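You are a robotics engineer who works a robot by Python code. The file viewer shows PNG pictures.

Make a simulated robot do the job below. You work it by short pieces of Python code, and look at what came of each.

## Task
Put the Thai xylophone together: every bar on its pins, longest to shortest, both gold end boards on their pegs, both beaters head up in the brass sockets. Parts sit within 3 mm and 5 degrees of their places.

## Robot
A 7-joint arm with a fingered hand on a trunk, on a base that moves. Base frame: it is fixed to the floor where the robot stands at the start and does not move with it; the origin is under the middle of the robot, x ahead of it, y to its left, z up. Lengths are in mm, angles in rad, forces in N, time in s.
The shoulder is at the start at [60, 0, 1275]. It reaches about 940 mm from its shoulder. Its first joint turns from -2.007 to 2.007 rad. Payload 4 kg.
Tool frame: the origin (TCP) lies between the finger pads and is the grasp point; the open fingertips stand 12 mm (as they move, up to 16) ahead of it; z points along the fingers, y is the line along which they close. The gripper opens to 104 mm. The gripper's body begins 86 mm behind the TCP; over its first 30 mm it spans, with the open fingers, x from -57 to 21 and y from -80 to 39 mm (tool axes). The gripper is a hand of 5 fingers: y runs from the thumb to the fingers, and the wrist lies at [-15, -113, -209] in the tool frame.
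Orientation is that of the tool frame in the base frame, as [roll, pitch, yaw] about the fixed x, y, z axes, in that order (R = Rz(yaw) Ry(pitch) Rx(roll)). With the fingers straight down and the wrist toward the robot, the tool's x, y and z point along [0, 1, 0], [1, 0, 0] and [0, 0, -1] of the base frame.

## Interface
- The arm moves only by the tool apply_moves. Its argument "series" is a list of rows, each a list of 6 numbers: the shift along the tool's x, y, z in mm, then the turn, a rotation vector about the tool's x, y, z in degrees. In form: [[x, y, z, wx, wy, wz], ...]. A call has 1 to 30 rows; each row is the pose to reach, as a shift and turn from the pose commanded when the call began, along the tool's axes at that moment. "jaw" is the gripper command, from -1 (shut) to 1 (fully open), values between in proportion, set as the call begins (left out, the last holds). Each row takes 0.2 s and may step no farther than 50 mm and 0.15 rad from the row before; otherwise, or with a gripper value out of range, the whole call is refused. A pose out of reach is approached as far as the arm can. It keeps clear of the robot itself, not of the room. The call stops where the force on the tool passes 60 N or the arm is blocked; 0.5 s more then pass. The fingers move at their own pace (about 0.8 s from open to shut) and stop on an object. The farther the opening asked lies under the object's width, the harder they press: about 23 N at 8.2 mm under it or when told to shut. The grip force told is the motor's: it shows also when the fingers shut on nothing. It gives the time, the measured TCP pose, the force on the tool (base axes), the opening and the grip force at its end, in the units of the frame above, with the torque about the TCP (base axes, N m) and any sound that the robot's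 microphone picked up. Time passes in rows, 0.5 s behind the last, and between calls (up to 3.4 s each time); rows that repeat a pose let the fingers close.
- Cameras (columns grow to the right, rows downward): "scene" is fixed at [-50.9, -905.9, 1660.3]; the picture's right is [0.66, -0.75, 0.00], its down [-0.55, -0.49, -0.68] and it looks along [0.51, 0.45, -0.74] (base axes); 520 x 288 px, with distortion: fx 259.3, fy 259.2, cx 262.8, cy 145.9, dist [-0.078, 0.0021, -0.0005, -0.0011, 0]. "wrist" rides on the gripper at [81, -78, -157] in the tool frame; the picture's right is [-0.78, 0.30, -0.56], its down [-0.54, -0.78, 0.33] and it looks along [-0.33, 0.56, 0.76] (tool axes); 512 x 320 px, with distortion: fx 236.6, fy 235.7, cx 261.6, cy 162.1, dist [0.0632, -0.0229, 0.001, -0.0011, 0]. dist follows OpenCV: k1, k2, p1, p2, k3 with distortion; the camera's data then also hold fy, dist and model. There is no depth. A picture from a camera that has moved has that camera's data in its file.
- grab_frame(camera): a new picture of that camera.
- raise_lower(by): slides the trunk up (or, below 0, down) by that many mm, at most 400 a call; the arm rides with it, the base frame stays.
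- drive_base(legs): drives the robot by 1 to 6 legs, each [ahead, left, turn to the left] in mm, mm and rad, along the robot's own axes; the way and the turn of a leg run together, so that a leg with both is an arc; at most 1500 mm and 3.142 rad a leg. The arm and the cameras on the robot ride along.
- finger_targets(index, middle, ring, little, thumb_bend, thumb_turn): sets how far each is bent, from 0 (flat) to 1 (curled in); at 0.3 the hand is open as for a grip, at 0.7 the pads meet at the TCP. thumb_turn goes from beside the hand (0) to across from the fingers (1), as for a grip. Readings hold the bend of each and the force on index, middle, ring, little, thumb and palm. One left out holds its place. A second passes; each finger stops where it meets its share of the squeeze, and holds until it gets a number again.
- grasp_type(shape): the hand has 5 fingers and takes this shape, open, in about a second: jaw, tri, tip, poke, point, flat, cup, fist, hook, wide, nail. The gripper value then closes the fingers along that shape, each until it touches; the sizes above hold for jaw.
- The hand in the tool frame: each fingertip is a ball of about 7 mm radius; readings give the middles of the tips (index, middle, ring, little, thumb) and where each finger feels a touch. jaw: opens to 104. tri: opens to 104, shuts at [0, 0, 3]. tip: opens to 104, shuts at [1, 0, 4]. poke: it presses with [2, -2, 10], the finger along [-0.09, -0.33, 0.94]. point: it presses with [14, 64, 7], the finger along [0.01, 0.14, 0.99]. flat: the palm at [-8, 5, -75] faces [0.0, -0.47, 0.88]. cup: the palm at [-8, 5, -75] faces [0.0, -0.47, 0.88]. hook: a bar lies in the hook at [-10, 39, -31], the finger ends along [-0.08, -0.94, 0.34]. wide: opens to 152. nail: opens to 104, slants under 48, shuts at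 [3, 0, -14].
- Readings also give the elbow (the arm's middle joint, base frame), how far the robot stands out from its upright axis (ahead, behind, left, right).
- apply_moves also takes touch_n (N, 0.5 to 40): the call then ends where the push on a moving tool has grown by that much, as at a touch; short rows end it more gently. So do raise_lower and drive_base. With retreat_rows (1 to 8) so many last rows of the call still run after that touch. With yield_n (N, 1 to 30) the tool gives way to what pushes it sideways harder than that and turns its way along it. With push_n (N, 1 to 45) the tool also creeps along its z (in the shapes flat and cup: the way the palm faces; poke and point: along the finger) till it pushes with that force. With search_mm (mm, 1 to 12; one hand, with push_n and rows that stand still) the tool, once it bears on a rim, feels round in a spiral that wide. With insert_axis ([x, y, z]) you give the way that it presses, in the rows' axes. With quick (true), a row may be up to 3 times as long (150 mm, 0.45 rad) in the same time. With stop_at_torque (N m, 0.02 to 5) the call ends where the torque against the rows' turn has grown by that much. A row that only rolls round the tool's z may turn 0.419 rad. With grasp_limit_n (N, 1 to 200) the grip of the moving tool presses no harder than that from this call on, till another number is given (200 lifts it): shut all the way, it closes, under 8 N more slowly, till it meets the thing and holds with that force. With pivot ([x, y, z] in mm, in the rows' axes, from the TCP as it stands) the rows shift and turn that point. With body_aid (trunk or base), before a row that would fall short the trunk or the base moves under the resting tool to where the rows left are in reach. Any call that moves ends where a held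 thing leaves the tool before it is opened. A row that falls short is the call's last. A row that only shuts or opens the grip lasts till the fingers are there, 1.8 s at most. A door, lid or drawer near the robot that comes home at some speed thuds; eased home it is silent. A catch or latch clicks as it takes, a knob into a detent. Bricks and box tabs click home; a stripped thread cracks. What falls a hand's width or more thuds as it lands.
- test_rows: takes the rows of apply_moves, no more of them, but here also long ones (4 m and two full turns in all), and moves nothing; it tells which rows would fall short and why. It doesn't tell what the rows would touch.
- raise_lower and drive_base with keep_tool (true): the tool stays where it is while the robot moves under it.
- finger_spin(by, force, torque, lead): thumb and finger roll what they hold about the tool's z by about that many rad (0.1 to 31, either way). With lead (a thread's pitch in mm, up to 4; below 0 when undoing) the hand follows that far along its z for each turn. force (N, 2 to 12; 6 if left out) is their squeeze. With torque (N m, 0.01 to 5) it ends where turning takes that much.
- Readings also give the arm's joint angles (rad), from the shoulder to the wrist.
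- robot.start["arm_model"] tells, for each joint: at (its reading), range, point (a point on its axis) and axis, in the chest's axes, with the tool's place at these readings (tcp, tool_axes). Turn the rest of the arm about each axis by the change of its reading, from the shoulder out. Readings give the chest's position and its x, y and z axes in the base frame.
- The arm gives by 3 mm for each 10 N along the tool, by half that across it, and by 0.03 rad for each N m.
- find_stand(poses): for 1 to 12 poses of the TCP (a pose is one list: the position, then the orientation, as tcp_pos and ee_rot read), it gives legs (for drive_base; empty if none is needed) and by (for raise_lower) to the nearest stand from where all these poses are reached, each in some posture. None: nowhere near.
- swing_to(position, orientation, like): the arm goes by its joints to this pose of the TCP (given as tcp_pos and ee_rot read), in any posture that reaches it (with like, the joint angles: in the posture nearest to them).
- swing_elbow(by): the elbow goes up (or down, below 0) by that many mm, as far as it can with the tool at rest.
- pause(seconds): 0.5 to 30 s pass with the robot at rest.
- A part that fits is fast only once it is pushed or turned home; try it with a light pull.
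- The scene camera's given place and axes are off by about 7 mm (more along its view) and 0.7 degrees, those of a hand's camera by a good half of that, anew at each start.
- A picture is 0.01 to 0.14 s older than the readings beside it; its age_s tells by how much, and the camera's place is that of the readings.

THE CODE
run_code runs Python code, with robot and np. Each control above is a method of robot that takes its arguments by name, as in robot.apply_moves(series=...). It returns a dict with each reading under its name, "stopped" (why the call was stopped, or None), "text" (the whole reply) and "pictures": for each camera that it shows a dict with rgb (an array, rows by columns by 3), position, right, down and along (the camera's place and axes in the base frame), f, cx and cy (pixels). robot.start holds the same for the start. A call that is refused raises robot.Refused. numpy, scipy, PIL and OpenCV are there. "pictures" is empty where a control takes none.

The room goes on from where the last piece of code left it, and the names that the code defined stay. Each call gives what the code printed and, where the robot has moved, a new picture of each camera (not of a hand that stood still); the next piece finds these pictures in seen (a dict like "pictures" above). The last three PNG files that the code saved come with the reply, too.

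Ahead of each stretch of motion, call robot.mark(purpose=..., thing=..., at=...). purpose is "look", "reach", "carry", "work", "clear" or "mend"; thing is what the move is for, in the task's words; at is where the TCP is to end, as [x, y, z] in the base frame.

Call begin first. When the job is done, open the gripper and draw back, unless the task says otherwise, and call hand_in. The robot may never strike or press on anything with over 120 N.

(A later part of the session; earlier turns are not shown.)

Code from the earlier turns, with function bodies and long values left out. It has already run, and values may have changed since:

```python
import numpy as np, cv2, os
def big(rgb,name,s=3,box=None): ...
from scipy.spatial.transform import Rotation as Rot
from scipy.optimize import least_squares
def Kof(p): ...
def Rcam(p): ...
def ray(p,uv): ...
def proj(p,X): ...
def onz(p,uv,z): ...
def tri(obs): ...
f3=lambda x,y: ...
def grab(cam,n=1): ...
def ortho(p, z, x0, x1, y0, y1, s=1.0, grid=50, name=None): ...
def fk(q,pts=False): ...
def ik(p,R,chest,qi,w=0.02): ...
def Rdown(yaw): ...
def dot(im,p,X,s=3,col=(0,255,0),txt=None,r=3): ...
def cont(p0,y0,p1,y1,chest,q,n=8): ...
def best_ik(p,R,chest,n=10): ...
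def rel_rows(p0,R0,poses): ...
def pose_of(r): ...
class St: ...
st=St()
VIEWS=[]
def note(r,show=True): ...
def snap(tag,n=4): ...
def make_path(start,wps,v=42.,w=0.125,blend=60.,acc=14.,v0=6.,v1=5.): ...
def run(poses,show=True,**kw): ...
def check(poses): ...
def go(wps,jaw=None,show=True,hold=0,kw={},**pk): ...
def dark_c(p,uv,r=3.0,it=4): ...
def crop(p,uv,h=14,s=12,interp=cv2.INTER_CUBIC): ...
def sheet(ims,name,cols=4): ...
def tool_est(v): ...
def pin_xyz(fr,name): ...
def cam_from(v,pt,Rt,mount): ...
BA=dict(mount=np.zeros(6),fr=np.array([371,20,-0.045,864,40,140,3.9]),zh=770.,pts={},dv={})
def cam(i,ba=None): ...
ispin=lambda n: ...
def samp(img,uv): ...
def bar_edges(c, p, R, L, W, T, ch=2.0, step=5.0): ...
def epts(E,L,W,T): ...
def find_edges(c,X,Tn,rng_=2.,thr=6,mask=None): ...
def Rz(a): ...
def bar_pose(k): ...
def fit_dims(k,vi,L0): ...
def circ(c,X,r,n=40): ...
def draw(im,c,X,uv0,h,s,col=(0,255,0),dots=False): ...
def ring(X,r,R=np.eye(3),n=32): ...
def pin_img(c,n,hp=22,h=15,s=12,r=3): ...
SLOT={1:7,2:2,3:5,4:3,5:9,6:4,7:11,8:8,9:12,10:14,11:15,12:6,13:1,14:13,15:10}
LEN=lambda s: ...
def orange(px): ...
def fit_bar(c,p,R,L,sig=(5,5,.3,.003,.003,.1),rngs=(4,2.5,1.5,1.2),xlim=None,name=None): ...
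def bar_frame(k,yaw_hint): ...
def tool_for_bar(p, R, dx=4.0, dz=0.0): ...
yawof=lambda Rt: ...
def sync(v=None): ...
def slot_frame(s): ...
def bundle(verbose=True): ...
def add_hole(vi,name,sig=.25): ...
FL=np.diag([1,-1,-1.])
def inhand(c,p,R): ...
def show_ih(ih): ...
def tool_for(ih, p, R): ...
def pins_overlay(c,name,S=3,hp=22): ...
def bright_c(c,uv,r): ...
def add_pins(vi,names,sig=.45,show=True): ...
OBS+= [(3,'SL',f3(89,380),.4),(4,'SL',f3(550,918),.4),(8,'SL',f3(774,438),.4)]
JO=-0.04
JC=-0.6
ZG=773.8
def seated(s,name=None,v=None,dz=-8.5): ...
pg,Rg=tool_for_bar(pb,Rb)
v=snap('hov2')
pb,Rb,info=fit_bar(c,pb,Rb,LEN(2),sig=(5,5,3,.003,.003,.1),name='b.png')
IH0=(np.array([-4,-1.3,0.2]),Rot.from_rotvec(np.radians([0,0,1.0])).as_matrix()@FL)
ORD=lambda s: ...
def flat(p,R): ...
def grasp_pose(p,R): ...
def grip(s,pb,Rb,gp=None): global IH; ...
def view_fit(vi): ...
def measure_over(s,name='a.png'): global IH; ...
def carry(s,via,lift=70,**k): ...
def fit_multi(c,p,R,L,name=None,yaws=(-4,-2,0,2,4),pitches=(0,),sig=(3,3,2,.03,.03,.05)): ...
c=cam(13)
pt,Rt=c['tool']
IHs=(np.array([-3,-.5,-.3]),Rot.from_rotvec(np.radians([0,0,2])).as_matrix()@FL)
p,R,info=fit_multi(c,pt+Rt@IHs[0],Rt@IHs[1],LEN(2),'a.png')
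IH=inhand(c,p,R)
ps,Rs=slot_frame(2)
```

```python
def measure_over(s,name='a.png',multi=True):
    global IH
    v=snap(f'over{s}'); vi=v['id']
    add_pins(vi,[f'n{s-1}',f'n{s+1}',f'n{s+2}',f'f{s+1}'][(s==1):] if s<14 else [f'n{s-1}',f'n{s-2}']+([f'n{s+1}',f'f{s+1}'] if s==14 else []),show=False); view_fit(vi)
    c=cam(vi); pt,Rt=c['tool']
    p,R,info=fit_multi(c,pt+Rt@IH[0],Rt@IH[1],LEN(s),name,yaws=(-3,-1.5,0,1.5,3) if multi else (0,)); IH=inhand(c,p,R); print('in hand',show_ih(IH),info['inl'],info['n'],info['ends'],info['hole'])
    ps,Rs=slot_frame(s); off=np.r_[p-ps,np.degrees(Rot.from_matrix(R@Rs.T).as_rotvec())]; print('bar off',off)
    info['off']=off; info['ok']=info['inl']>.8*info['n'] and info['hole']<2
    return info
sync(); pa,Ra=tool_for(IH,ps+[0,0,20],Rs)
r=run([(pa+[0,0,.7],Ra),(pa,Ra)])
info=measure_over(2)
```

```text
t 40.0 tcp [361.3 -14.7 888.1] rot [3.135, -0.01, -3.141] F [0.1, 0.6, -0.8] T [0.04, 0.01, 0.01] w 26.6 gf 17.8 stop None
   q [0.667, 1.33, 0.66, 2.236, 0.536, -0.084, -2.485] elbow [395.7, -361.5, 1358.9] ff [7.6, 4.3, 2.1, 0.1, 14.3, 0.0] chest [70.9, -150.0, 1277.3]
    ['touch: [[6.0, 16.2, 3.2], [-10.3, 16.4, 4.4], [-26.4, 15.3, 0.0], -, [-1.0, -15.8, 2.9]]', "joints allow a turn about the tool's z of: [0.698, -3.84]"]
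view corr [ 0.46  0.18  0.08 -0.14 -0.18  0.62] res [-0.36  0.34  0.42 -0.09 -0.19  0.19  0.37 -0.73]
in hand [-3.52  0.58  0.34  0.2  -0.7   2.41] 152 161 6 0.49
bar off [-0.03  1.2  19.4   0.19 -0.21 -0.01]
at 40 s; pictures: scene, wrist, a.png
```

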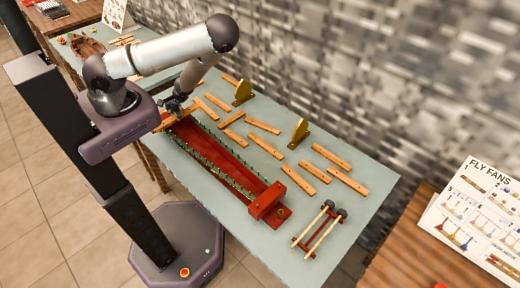

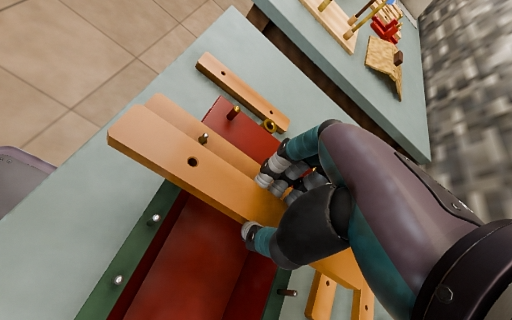

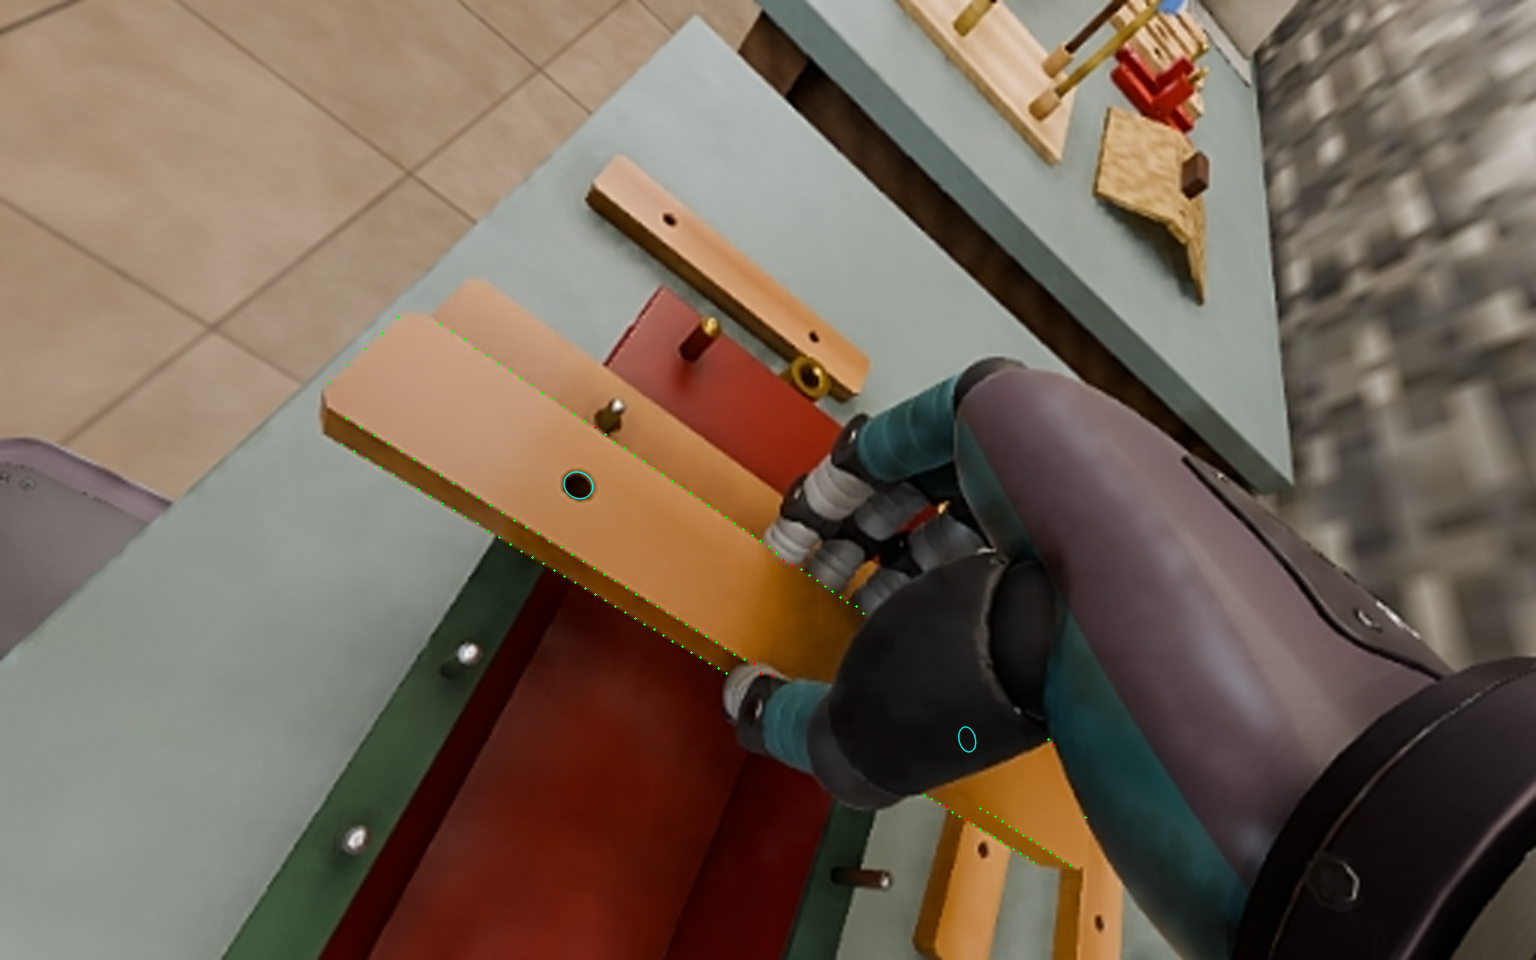

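```python
def insert(s,gain=.8,zend=872.3,name='a.png'):
    global IH
    sync(); ps,Rs=slot_frame(s); p0,R0=st.cmd
    pa,Ra=tool_for(IH,ps+[0,0,19],Rs)
    pa[:2]=p0[:2]+gain*(pa[:2]-p0[:2]); Ra=Rot.from_rotvec(gain*Rot.from_matrix(Ra@R0.T).as_rotvec()).as_matrix()@R0
    z0=min(pa[2],p0[2]-1); n=int(np.ceil((z0-zend)/4.5))
    r=run([(np.r_[pa[:2],z],Ra) for z in np.linspace(z0,zend,n+1)],show=False,touch_n=3.0)
    print('insert',r['tcp_pos'],'F',r['wrist_force'],'T',r['torque'],r['finger forces'],r['stopped'])
    v=snap(f'in{s}'); c=cam(v['id']); pt,Rt=c['tool']
    p,R,info=fit_bar(c,pt+Rt@IH[0],Rt@IH[1],LEN(s),sig=(3,3,3,.03,.03,.05),rngs=(3,2,1.5,1.2),name=name); print('in hand',show_ih(inhand(c,p,R)),info['inl'],info['n'])
    off=np.r_[p-ps,np.degrees(Rot.from_matrix(R@Rs.T).as_rotvec())]; print('bar off',off)
    return (not r['stopped'] or r['tcp_pos'][2]<zend+1.5) and info['inl']>.75*info['n'] and np.abs(off[:2]).max()<2.3 and off[2]<6.5 and abs(off[4])<2 and abs(off[5])<1.6
def release(s,name='b.png'):
    robot.mark(purpose='clear',thing=ORD(s),at=list(map(float,st.cmd[0]+[0,0,40])))
    r=run([st.cmd],show=False,jaw=JO); print('release',r['wrist_force'],r['finger forces'],[l for l in r['text'].split('\n') if 'sound' in l])
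    v=snap(f'rel{s}'); p,R=seated(s,name); ps,Rs=slot_frame(s)
    return abs((p-ps)[2]+9)<1.8 and np.abs((p-ps)[:2]).max()<2.5
if insert(2): print(release(2))
```

```text
insert [362.2, -15.7, 873.5] F [0.0, 0.3, -1.5] T [0.02, -0.04, -0.03] [8.1, 4.3, 1.9, 0.0, 14.2, 0.0] None
in hand [-3.14  0.51  0.09  0.23 -0.91  2.98] 150 159
bar off [-0.33  0.3   4.38  0.13 -0.38 -0.62]
release [0.1, -0.9, 0.4] [0.0, 0.0, 0.0, 0.0, 0.0, 0.1] []
slot 2 off [-0.24 -0.   -9.44] [ 0.15 -0.01  0.1 ] 157 165
True
at 43 s; pictures: scene, wrist, a.png, b.png
```

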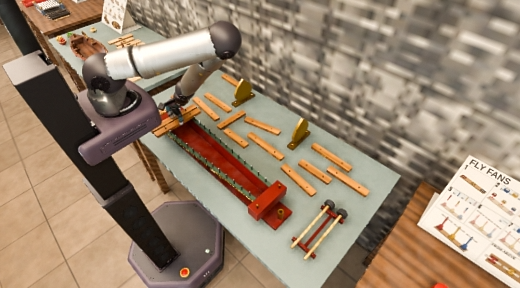

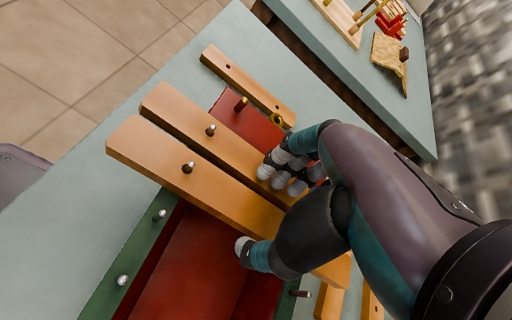

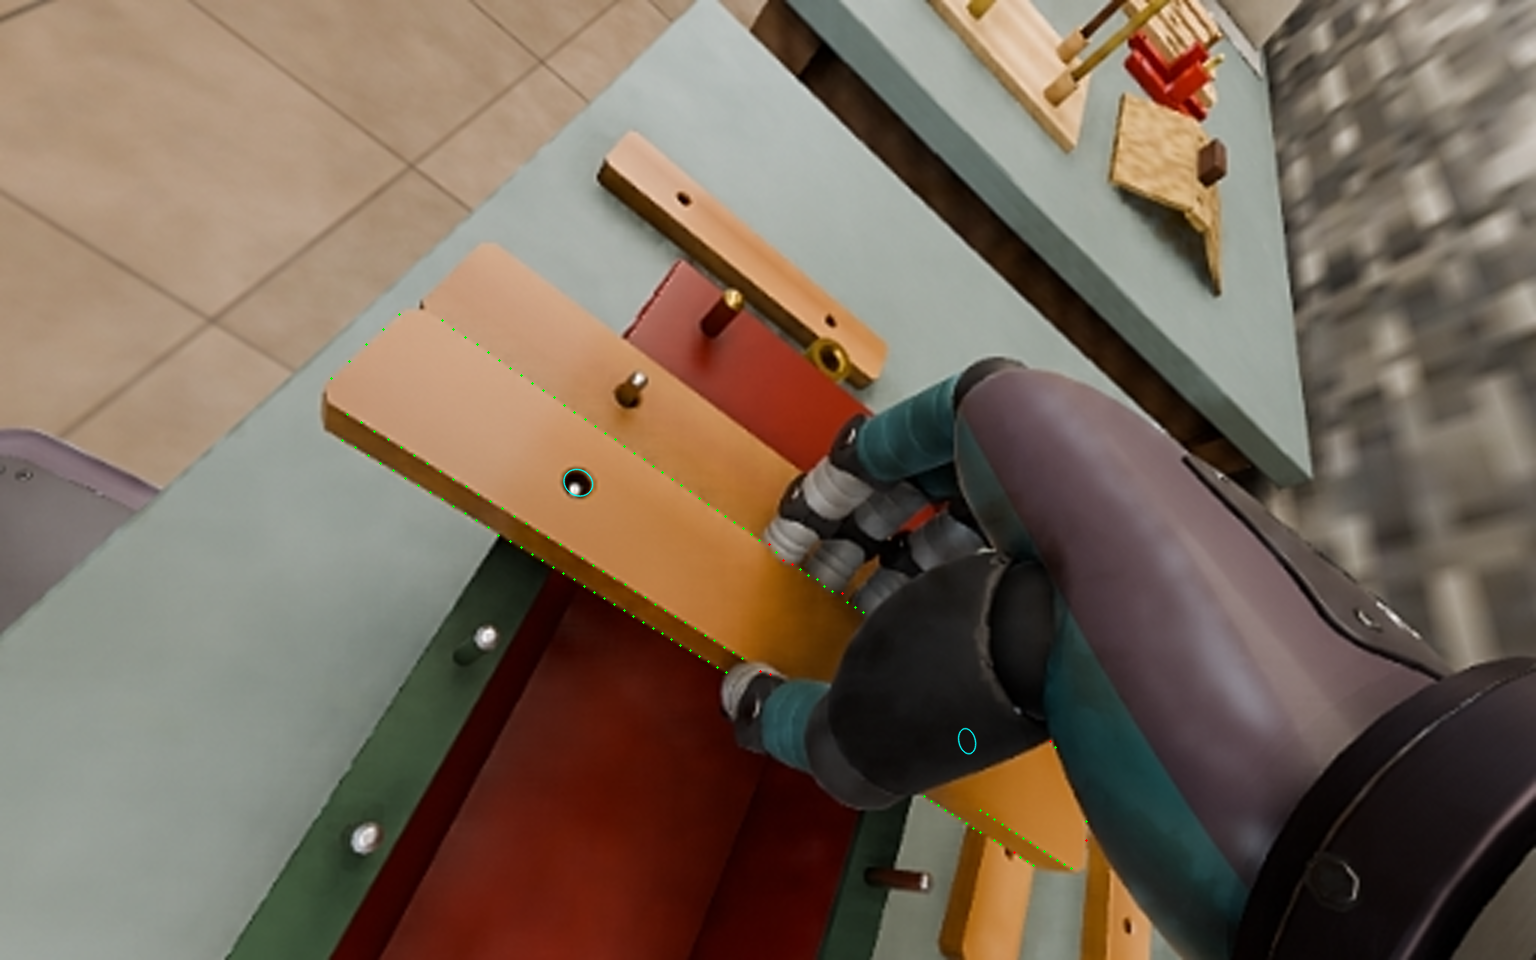

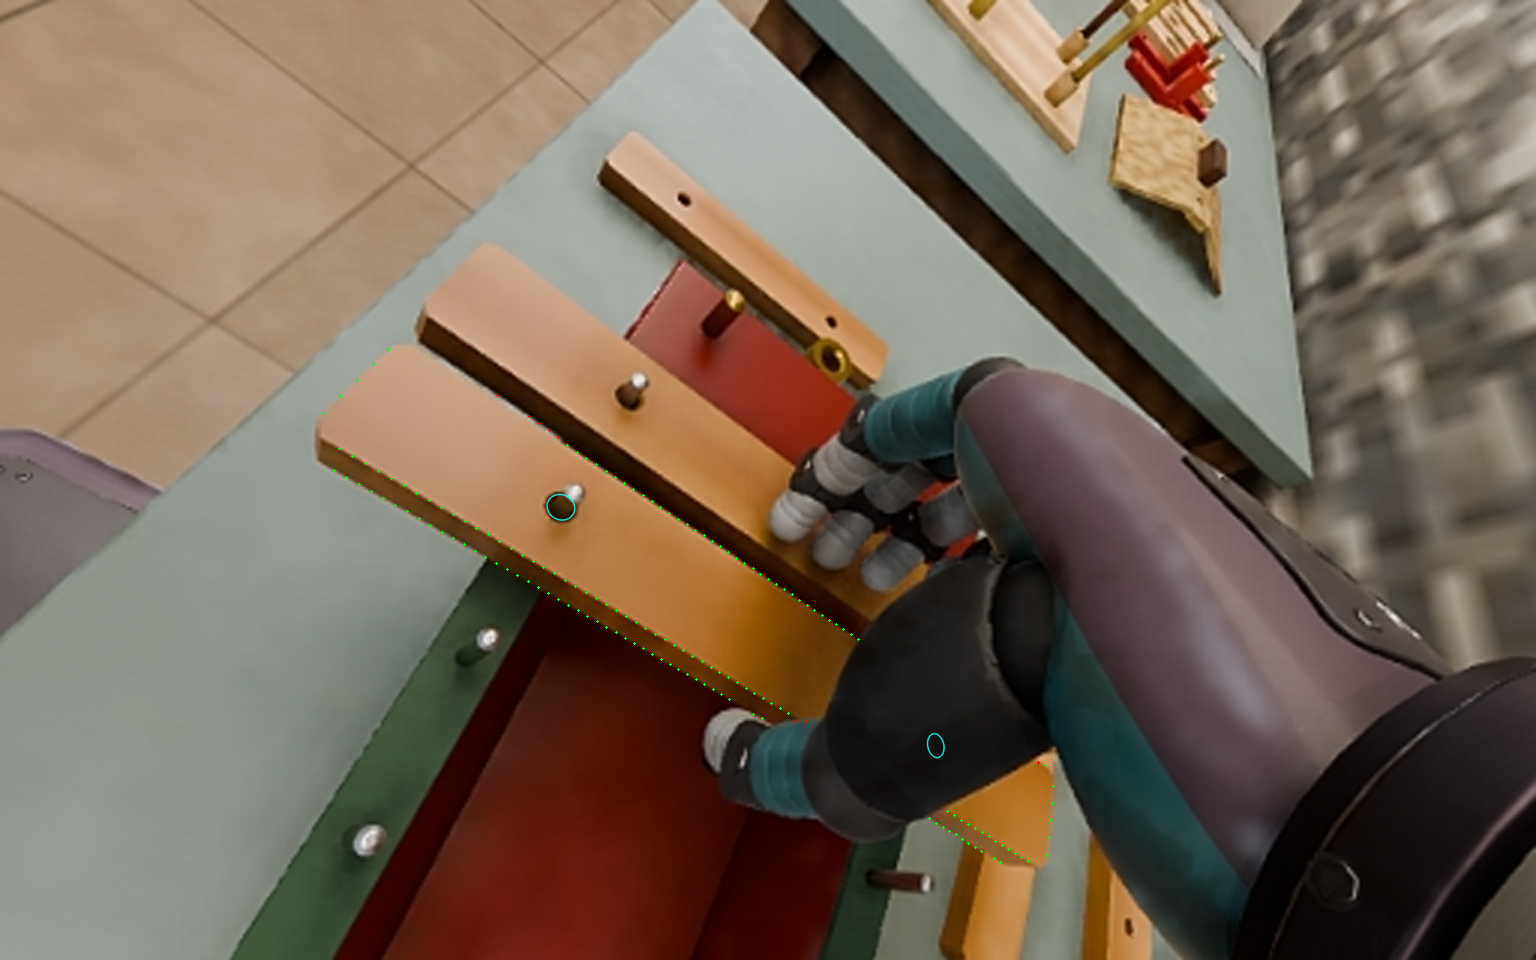

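```python
bundle(False); print(BA['mount'],BA['fr'])
BP={}
def refine(k,vi,hint):
    s=[a for a,b in SLOT.items() if b==k][0]; p,R=bar_frame(k,hint); p[2]=774
    p2,R2,info=fit_bar(cam(vi),p,R,LEN(s),sig=(5,5,.2,.002,.002,.1),rngs=(1.5,1.2,1.)); BP[k]=flat(p2,R2)
    print('bar',k,'slot',s,p2,'yaw',round(yawof(R2@FL),1),info['dx'][[0,1,5]],info['inl'],info['n'])
for k,vi,h in[(5,3,0),(3,4,90),(9,0,0),(4,3,0),(11,1,0),(8,2,0),(12,1,0),(14,1,0),(15,8,90),(6,2,90),(1,11,0),(13,1,0),(10,2,0)]: refine(k,vi,h)
IH0=(np.array([-4,-.3,0.2]),Rot.from_rotvec(np.radians([0,0,2.2])).as_matrix()@FL)
IHN=(np.array([-3.8,0,0.]),Rot.from_rotvec(np.radians([0.2,-.6,2.3])).as_matrix()@FL)
def reach(s,via,lift=50,gp=None,up=True):
    pg,Rg=gp or grasp_pose(*BP[SLOT[s]])
    robot.mark(purpose='reach',thing=ORD(s),at=list(map(float,pg)))
    if up: sync()
    r=go(([(st.cmd[0]+[0,0,lift],st.cmd[1],28)] if up else [])+via+[(pg+[0,0,85],Rg,45),(pg,Rg)],show=False,v1=3.,acc=12.)
    print('down',r['tcp_pos'],'aim',pg,r['wrist_force'],r['finger forces'],r['joint angles'],r['elbow'])
    assert not r['stopped']
    v=snap(f'at{s}'); c=cam(v['id'])
    p,R,info=fit_bar(c,*BP[SLOT[s]],LEN(s),sig=(5,5,2,.005,.005,.1),rngs=(5,3,2,1.5,1.2),name='a.png'); ih=inhand(c,p,R); print('bar in tool',show_ih(ih),info['inl'],info['n'],info['ends'])
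    return ih,info
def close(s,ih,nom=None):
    global IH
    r=run([st.cmd],show=False,jaw=JC); print('grip',r['grip_width'],r['finger forces'],r['wrist_force'])
    v=snap(f'grip{s}'); assert 22<r['grip_width']<34
    nom=nom or IHN
    IH=(np.array([ih[0][0],nom[0][1],ih[0][2]]),nom[1])
ih,info=reach(3,[])
assert info['inl']>.8*info['n'] and abs(ih[0][1])<4 and abs(ih[0][2])<3
close(3,ih)
carry(3,[],lift=125)
info=measure_over(3,'b.png')
```

```text
[ 1.61 -1.08 -3.17  0.    0.   -0.  ] [367.58  24.01  -0.04 868.37  39.99 139.93   3.92]
bar 5 slot 3 [577.   57.7 770. ] yaw -7.8 [ 0.18 -3.    0.84] 238 238
bar 3 slot 4 [621.08 277.02 773.96] yaw 92.2 [-0.53  0.18  0.  ] 163 163
bar 9 slot 5 [ 581.21 -365.35  773.97] yaw -3.6 [-0.13 -0.5   0.1 ] 222 223
bar 4 slot 6 [653.92  48.32 773.97] yaw -3.3 [ 0.04 -0.4  -0.09] 206 206
bar 11 slot 7 [ 727.31 -634.7   773.91] yaw -3.7 [ 0.02 -0.29 -0.01] 211 211
bar 8 slot 8 [ 674.55 -263.89  773.91] yaw 10.5 [-0.31 -0.52  0.11] 202 202
bar 12 slot 9 [ 659.53 -757.63  773.97] yaw -2.3 [-1.01 -0.53  0.48] 182 190
bar 14 slot 10 [ 527.1  -595.94  773.94] yaw -9.8 [-0.04 -0.34  0.05] 190 190
bar 15 slot 11 [332.04 210.11 772.5 ] yaw 88.6 [-0.26 -1.02 -0.13] 173 176
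bar 6 slot 12 [ 605.24 -115.98  773.9 ] yaw 86.5 [-0.63 -0.04  0.02] 180 180
bar 1 slot 13 [854.22 148.33 773.95] yaw -4.9 [ 0.29 -1.38  0.03] 95 96
bar 13 slot 14 [ 608.65 -625.19  773.98] yaw -1.9 [-0.25 -0.54  0.06] 159 160
bar 10 slot 15 [ 525.89 -225.78  773.96] yaw -3.4 [ 0.02 -0.48  0.01] 154 154
down [577.2, 60.6, 772.3] aim [577.68  61.65 774.2 ] [0.6, 0.5, -1.0] [0.0, 0.1, 0.0, 0.1, 0.1, 0.0] [0.326, 1.963, 1.047, 1.597, 0.414, -1.215, -1.264] [436.0, -255.7, 1143.6]
bar in tool [-2.98 -3.18  0.06 -0.18 -0.23  3.07] 173 176 10
grip 28.4 [11.6, 4.9, 2.9, 0.0, 19.7, 0.0] [0.5, 0.4, 0.5]
t 53.0 tcp [363.2 -57.8 892.7] rot [3.138, -0.008, 3.137] F [-0.3, -0.5, -1.1] T [0.01, 0.0, 0.04] w 28.2 gf 20.4 stop None
   q [0.756, 1.258, 0.6, 2.244, 0.232, 0.023, -2.251] elbow [371.6, -382.8, 1384.2] ff [8.7, 4.3, 3.1, 0.0, 16.3, 0.1] chest [71.0, -149.9, 1277.0]
    ['touch: [[6.7, 16.2, 4.4], [-10.8, 16.1, 3.0], [-26.8, 15.2, -0.4], -, [-0.1, -14.5, 2.3]]', "joints allow a turn about the tool's z of: [0.873, -3.84]"]
view corr [-0.49  1.   -0.22 -0.06 -0.18  0.25] res [-0.23  0.32 -0.27  0.    0.08 -0.15  0.34 -0.3 ]
in hand [-2.96  0.83 -0.39  0.89 -0.49  4.02] 153 160 8 0.54
bar off [ 1.2  -0.29 24.91 -0.69 -0.   -1.93]
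at 53 s; pictures: scene, wrist, a.png, b.png
```

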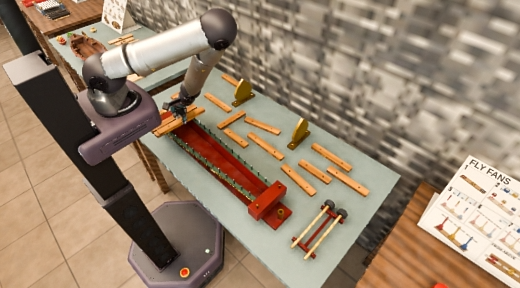

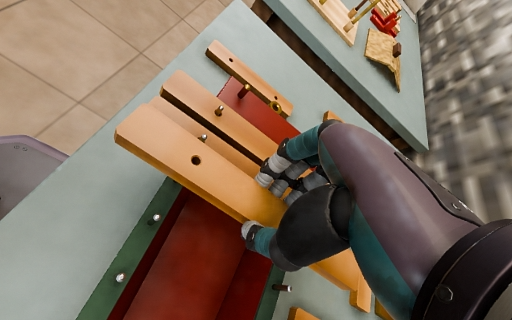

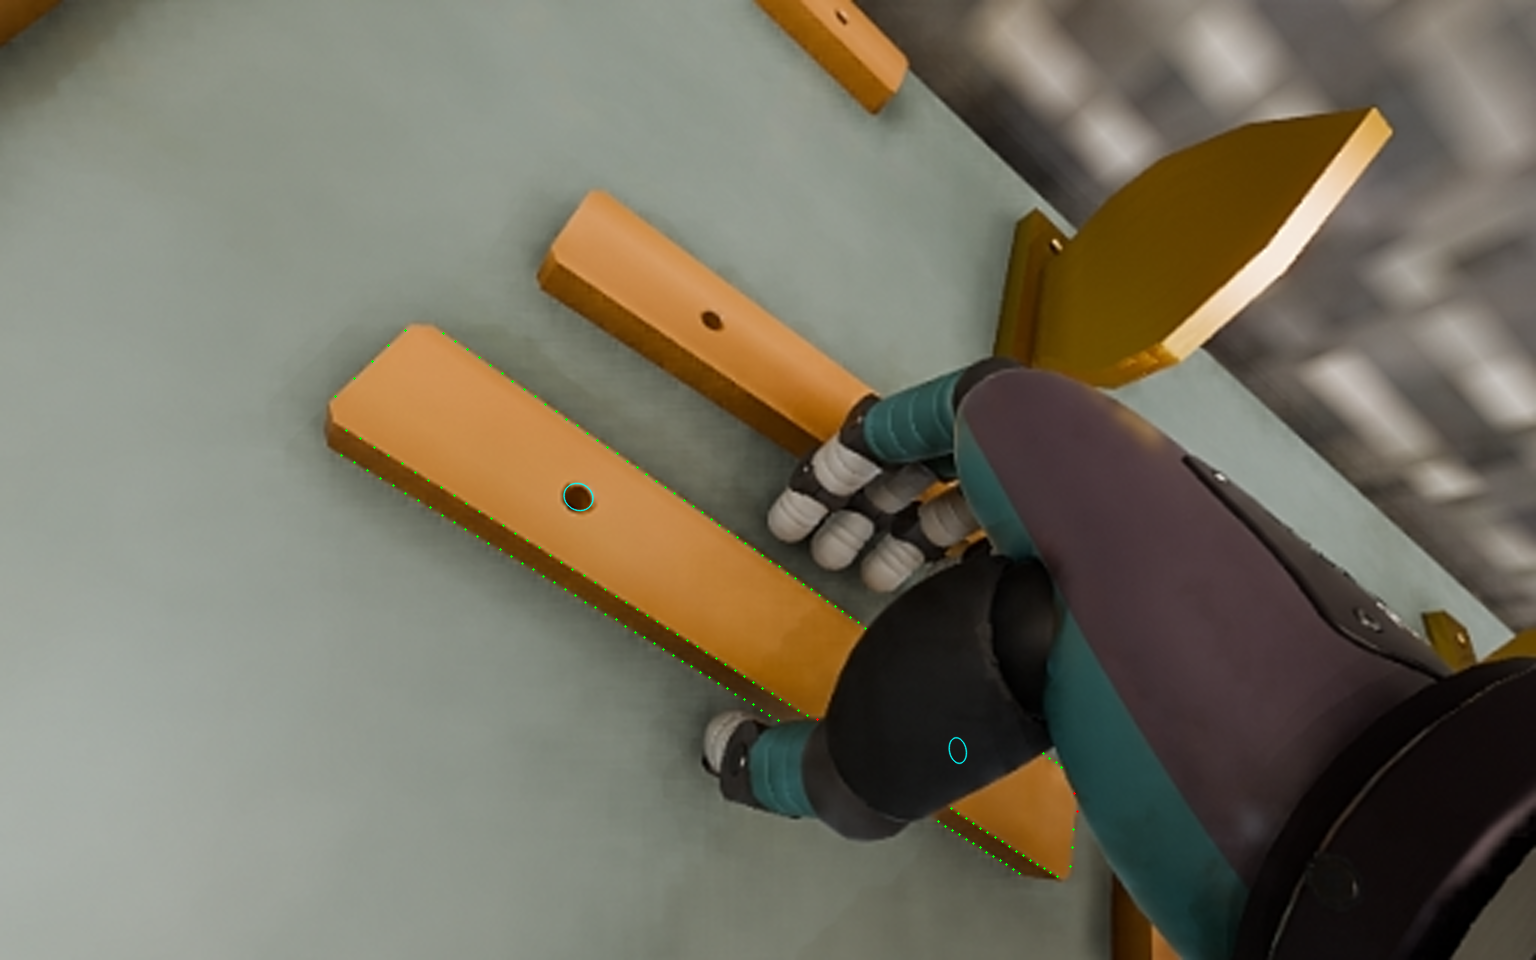

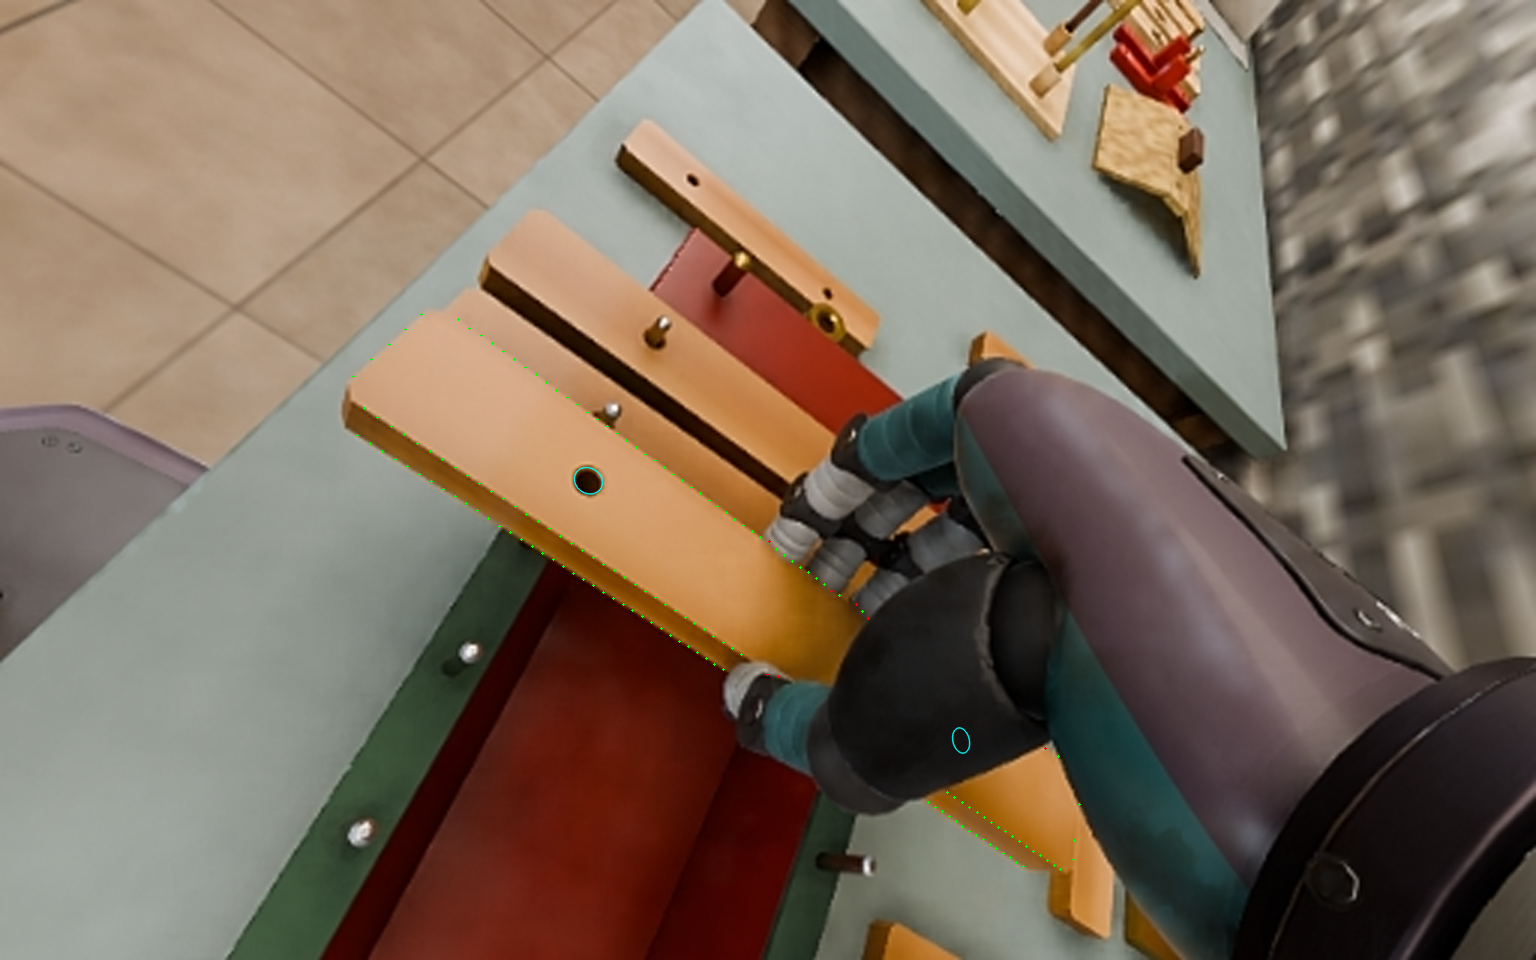

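```python
IHN=(np.array([-3.8,.5,0.]),Rot.from_rotvec(np.radians([0.5,-.55,3.1])).as_matrix()@FL)
assert insert(3,gain=.95)
assert release(3)
ih,info=reach(4,[([500,120,915],Rdown(90),100)])
assert info['inl']>.8*info['n'] and abs(ih[0][1])<4 and abs(ih[0][2])<3
close(4,ih)
carry(4,[([520,130,920],Rdown(90),100)],lift=80)
info=measure_over(4,'c.png')
```

```text
insert [361.1, -56.6, 873.6] F [-0.3, -0.5, -1.3] T [0.01, -0.03, 0.03] [8.7, 4.3, 3.1, 0.0, 16.3, 0.0] None
in hand [-3.    0.79 -0.49  0.84 -0.52  4.04] 147 159
bar off [ 0.1  -0.68  4.94 -0.01  0.03  0.22]
release [-0.4, 0.2, -0.5] [0.0, 0.0, 0.0, 0.0, 0.0, 0.0] []
slot 3 off [  0.34  -0.44 -10.01] [-0.03  0.07  0.83] 164 170
down [618.2, 277.5, 773.8] aim [617.07 277.01 774.2 ] [0.1, -0.1, 0.1] [0.0, 0.0, 0.0, 0.1, 0.0, 0.1] [-0.433, 1.735, 0.361, 0.621, 0.454, 0.642, -1.66] [442.8, -6.8, 1218.9]
bar in tool [-2.5  -0.1   0.67 -0.05 -0.24  2.25] 164 167 9
grip 25.6 [12.1, 5.2, 3.0, 0.1, 20.5, 0.0] [0.9, 0.3, 1.0]
t 66.5 tcp [357.3 -96.4 893.5] rot [3.137, -0.011, -3.13] F [0.0, 0.5, -1.6] T [-0.04, 0.03, -0.01] w 26.3 gf 15.5 stop None
   q [0.841, 1.215, 0.545, 2.236, 0.269, 0.124, -2.386] elbow [348.1, -392.3, 1396.0] ff [7.8, 3.4, 1.4, 0.0, 12.8, 0.0] chest [72.1, -150.2, 1276.9]
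    ['touch: [[5.0, 15.9, 3.8], [-10.6, 15.7, 3.6], [-27.6, 14.4, 3.4], -, [0.0, -16.3, 1.2]]', "joints allow a turn about the tool's z of: [0.698, -3.84]"]
view corr [ 0.7   0.62 -0.63 -0.11 -0.19 -0.1 ] res [-0.56  0.61 -0.09 -0.07  0.41 -0.45  0.09  0.25]
in hand [-2.82 -0.71  1.56  2.1   1.91  3.12] 137 146 10 0.51
bar off [-1.58 -1.11 22.61 -1.86  2.45 -0.19]
at 66 s; pictures: scene, wrist, b.png, a.png, c.png
```

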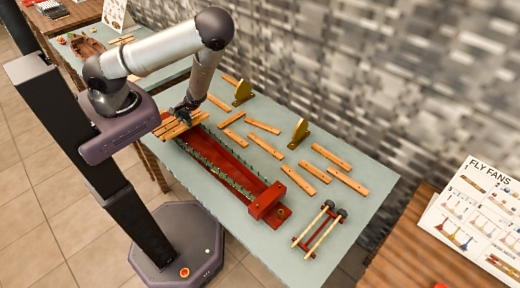

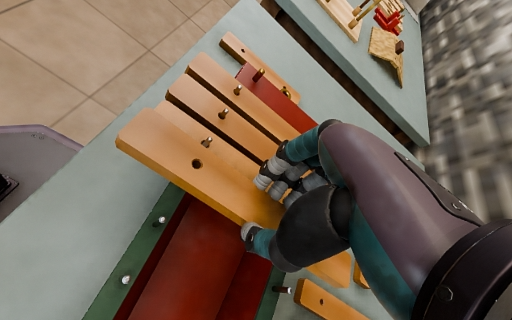

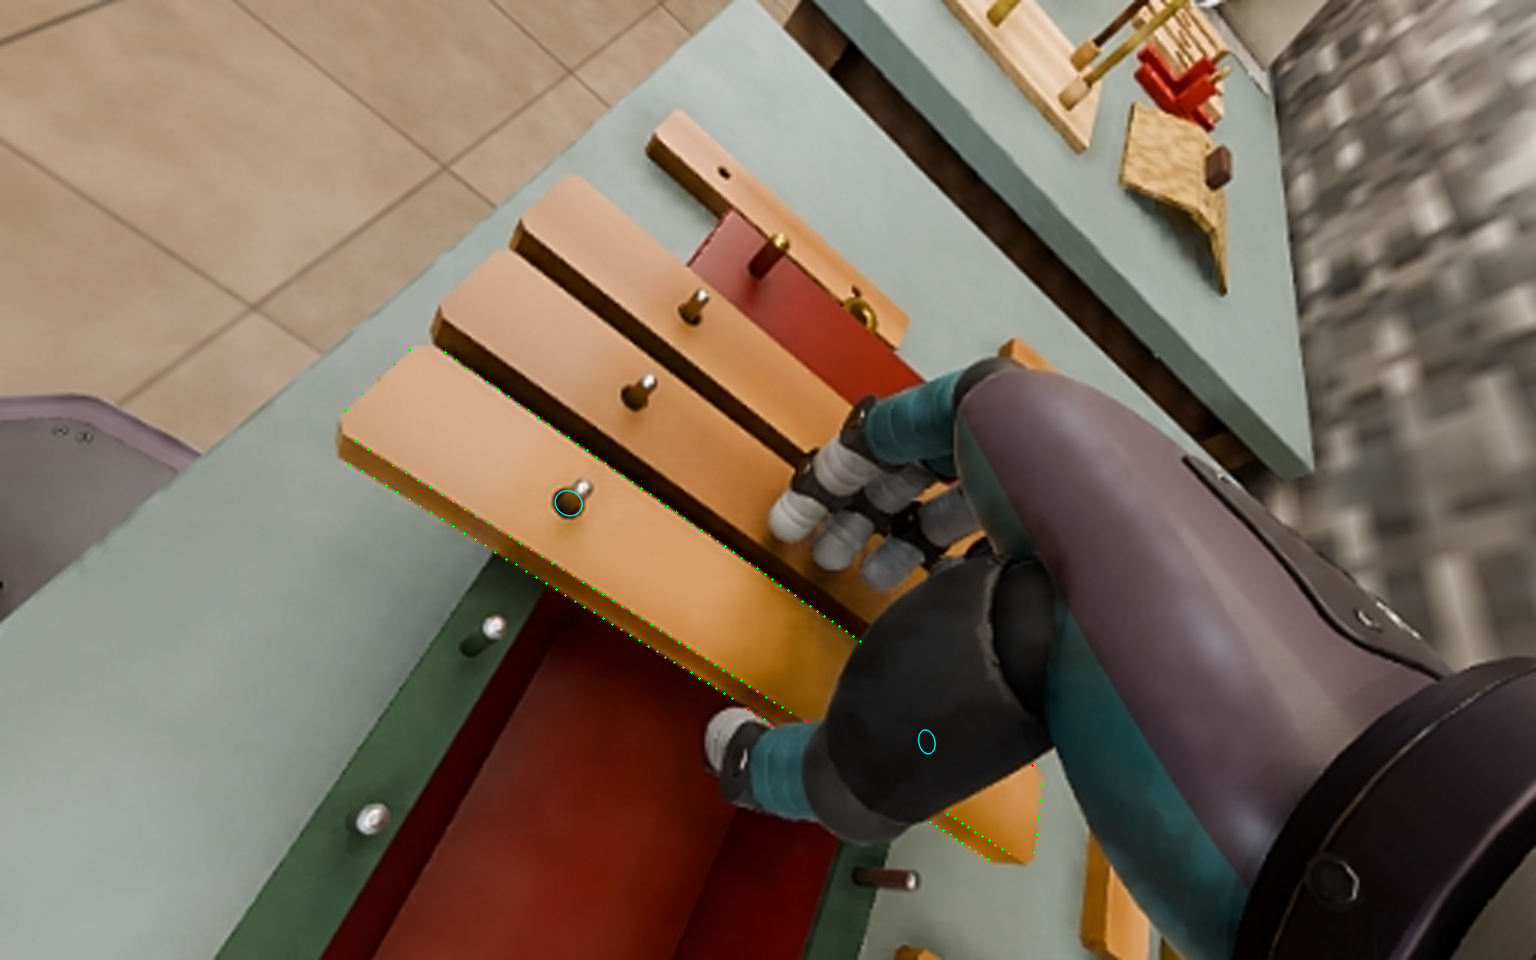

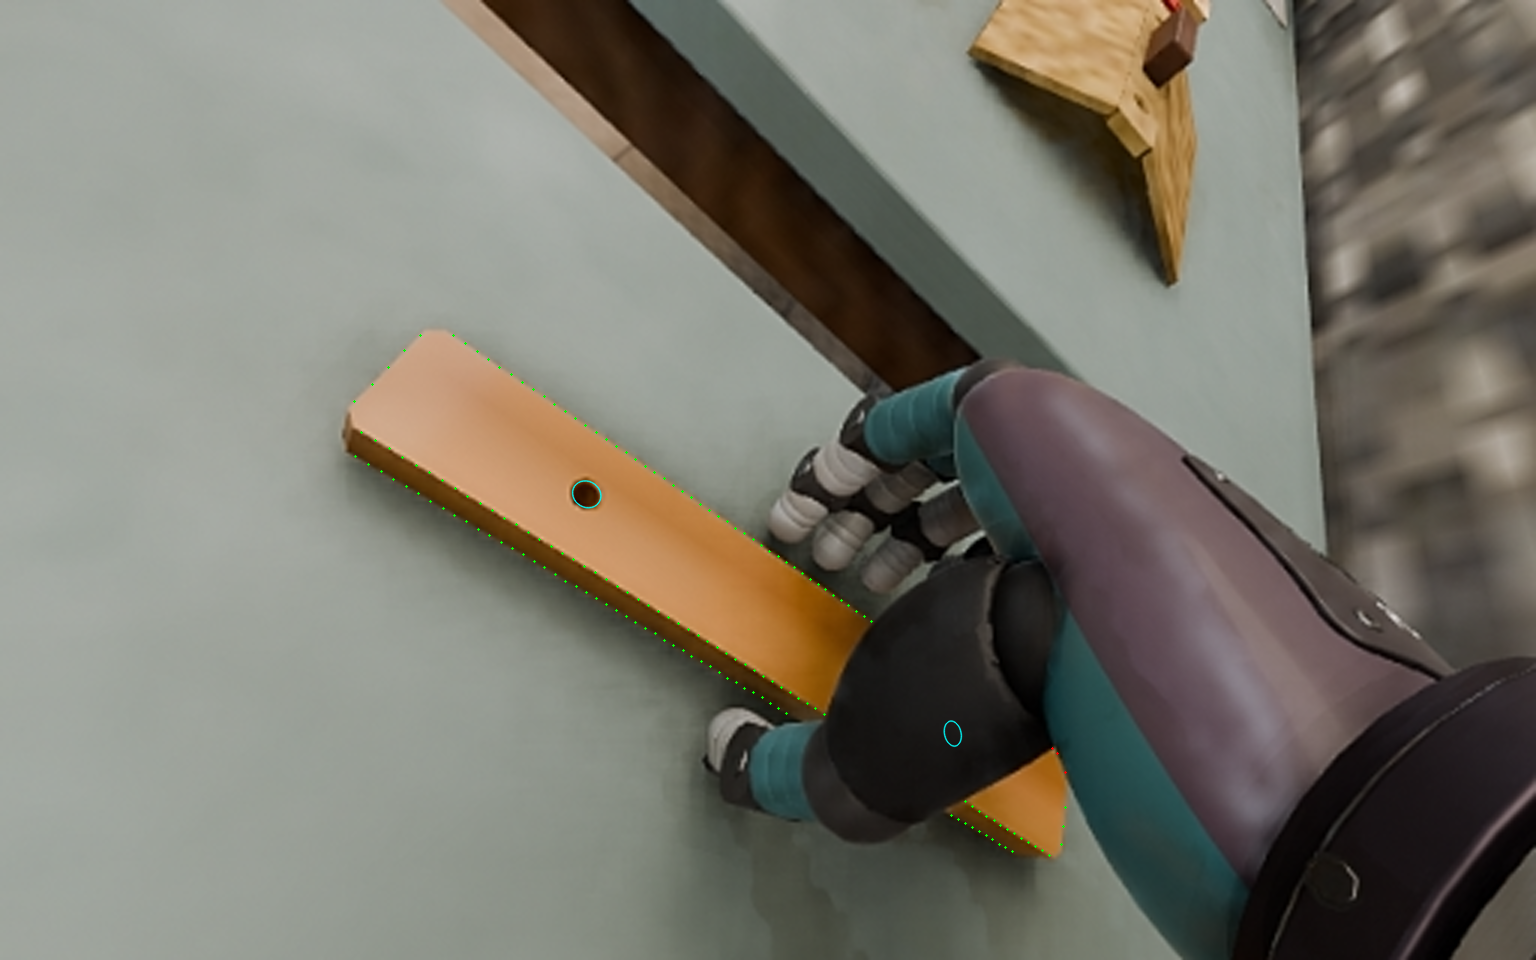

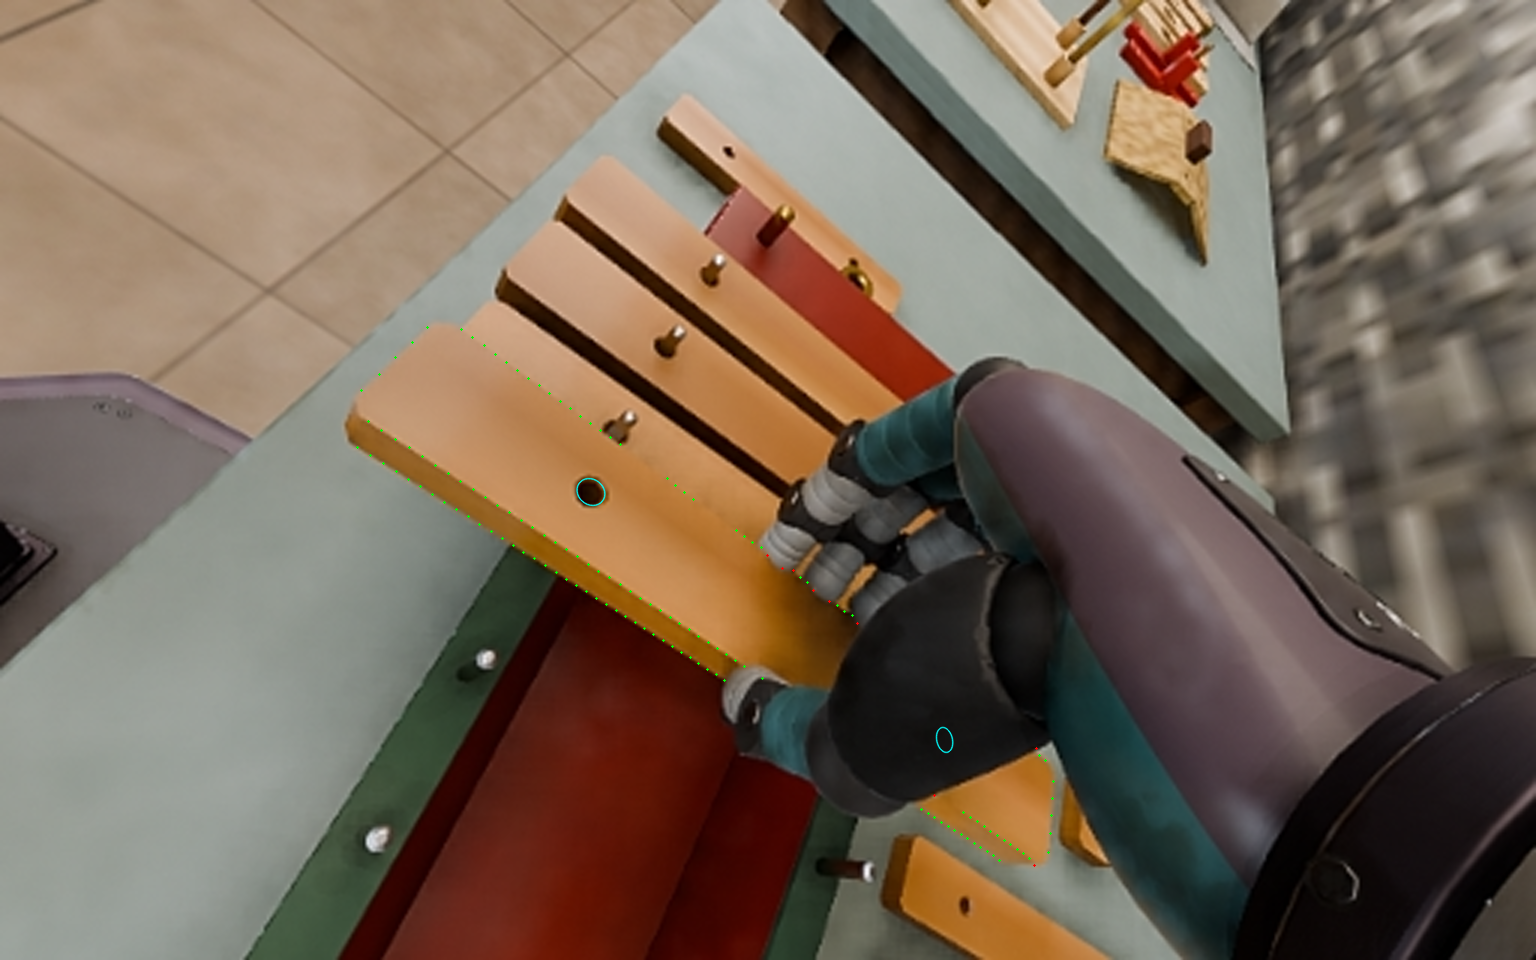

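```python
IH0=(np.array([-3.6,-.3,-0.9]),Rot.from_rotvec(np.radians([0,0,2.6])).as_matrix()@FL)
assert insert(4,gain=.95)
assert release(4)
ih,info=reach(5,[])
assert info['inl']>.8*info['n'] and abs(ih[0][1])<4 and abs(ih[0][2])<3
close(5,ih)
carry(5,[],lift=130)
info=measure_over(5,'c.png')
```

```text
insert [361.9, -95.1, 872.7] F [-0.7, -0.5, -1.7] T [-0.03, 0.04, 0.02] [7.9, 3.5, 1.5, 0.0, 12.8, 0.0] None
in hand [-2.7  -0.62  1.79  2.06  1.89  3.21] 143 152
bar off [ 1.07 -0.3   2.94  0.18  0.25 -0.19]
release [-0.5, 0.5, 0.9] [0.0, 0.0, 0.1, 0.1, 0.0, 0.0] []
slot 4 off [ 0.71 -0.99 -9.42] [ 0.1  -0.12 -0.4 ] 161 163
down [581.9, -360.1, 773.9] aim [ 581.57 -361.76  773.1 ] [0.1, -0.1, 0.2] [0.0, 0.0, 0.0, 0.0, 0.0, 0.0] [1.285, 1.738, 0.841, 1.566, 0.532, -0.363, -1.997] [226.3, -479.7, 1213.6]
bar in tool [-4.72 -0.02  0.43 -0.11 -0.3   3.05] 158 161 10
grip 24.4 [10.9, 4.9, 3.2, 0.0, 18.8, 0.0] [-0.6, 0.0, 1.6]
t 79.9 tcp [ 356.7 -135.4  892.1] rot [3.135, -0.01, -3.133] F [0.6, 0.1, -1.2] T [0.01, 0.02, -0.01] w 26.0 gf 15.1 stop None
   q [0.909, 1.173, 0.482, 2.206, 0.302, 0.237, -2.499] elbow [326.5, -403.8, 1412.7] ff [7.2, 3.6, 2.3, 0.0, 13.1, 0.0] chest [70.6, -149.8, 1275.6]
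    ['touch: [[6.2, 16.3, 3.5], [-10.3, 14.9, 3.0], [-27.5, 14.3, -0.3], -, [0.5, -16.8, 3.1]]', "joints allow a turn about the tool's z of: [0.698, -3.665]"]
view corr [ 0.07  0.81 -0.5  -0.07 -0.13  0.4 ] res [-0.35  0.31 -0.11  0.01  0.21 -0.04  0.12 -0.33]
in hand [-4.85 -0.49  0.09  0.46 -1.04  4.5 ] 129 138 9 0.69
bar off [-0.06 -0.05 22.74 -0.12 -0.5  -1.64]
at 80 s; pictures: scene, wrist, b.png, a.png, c.png
```

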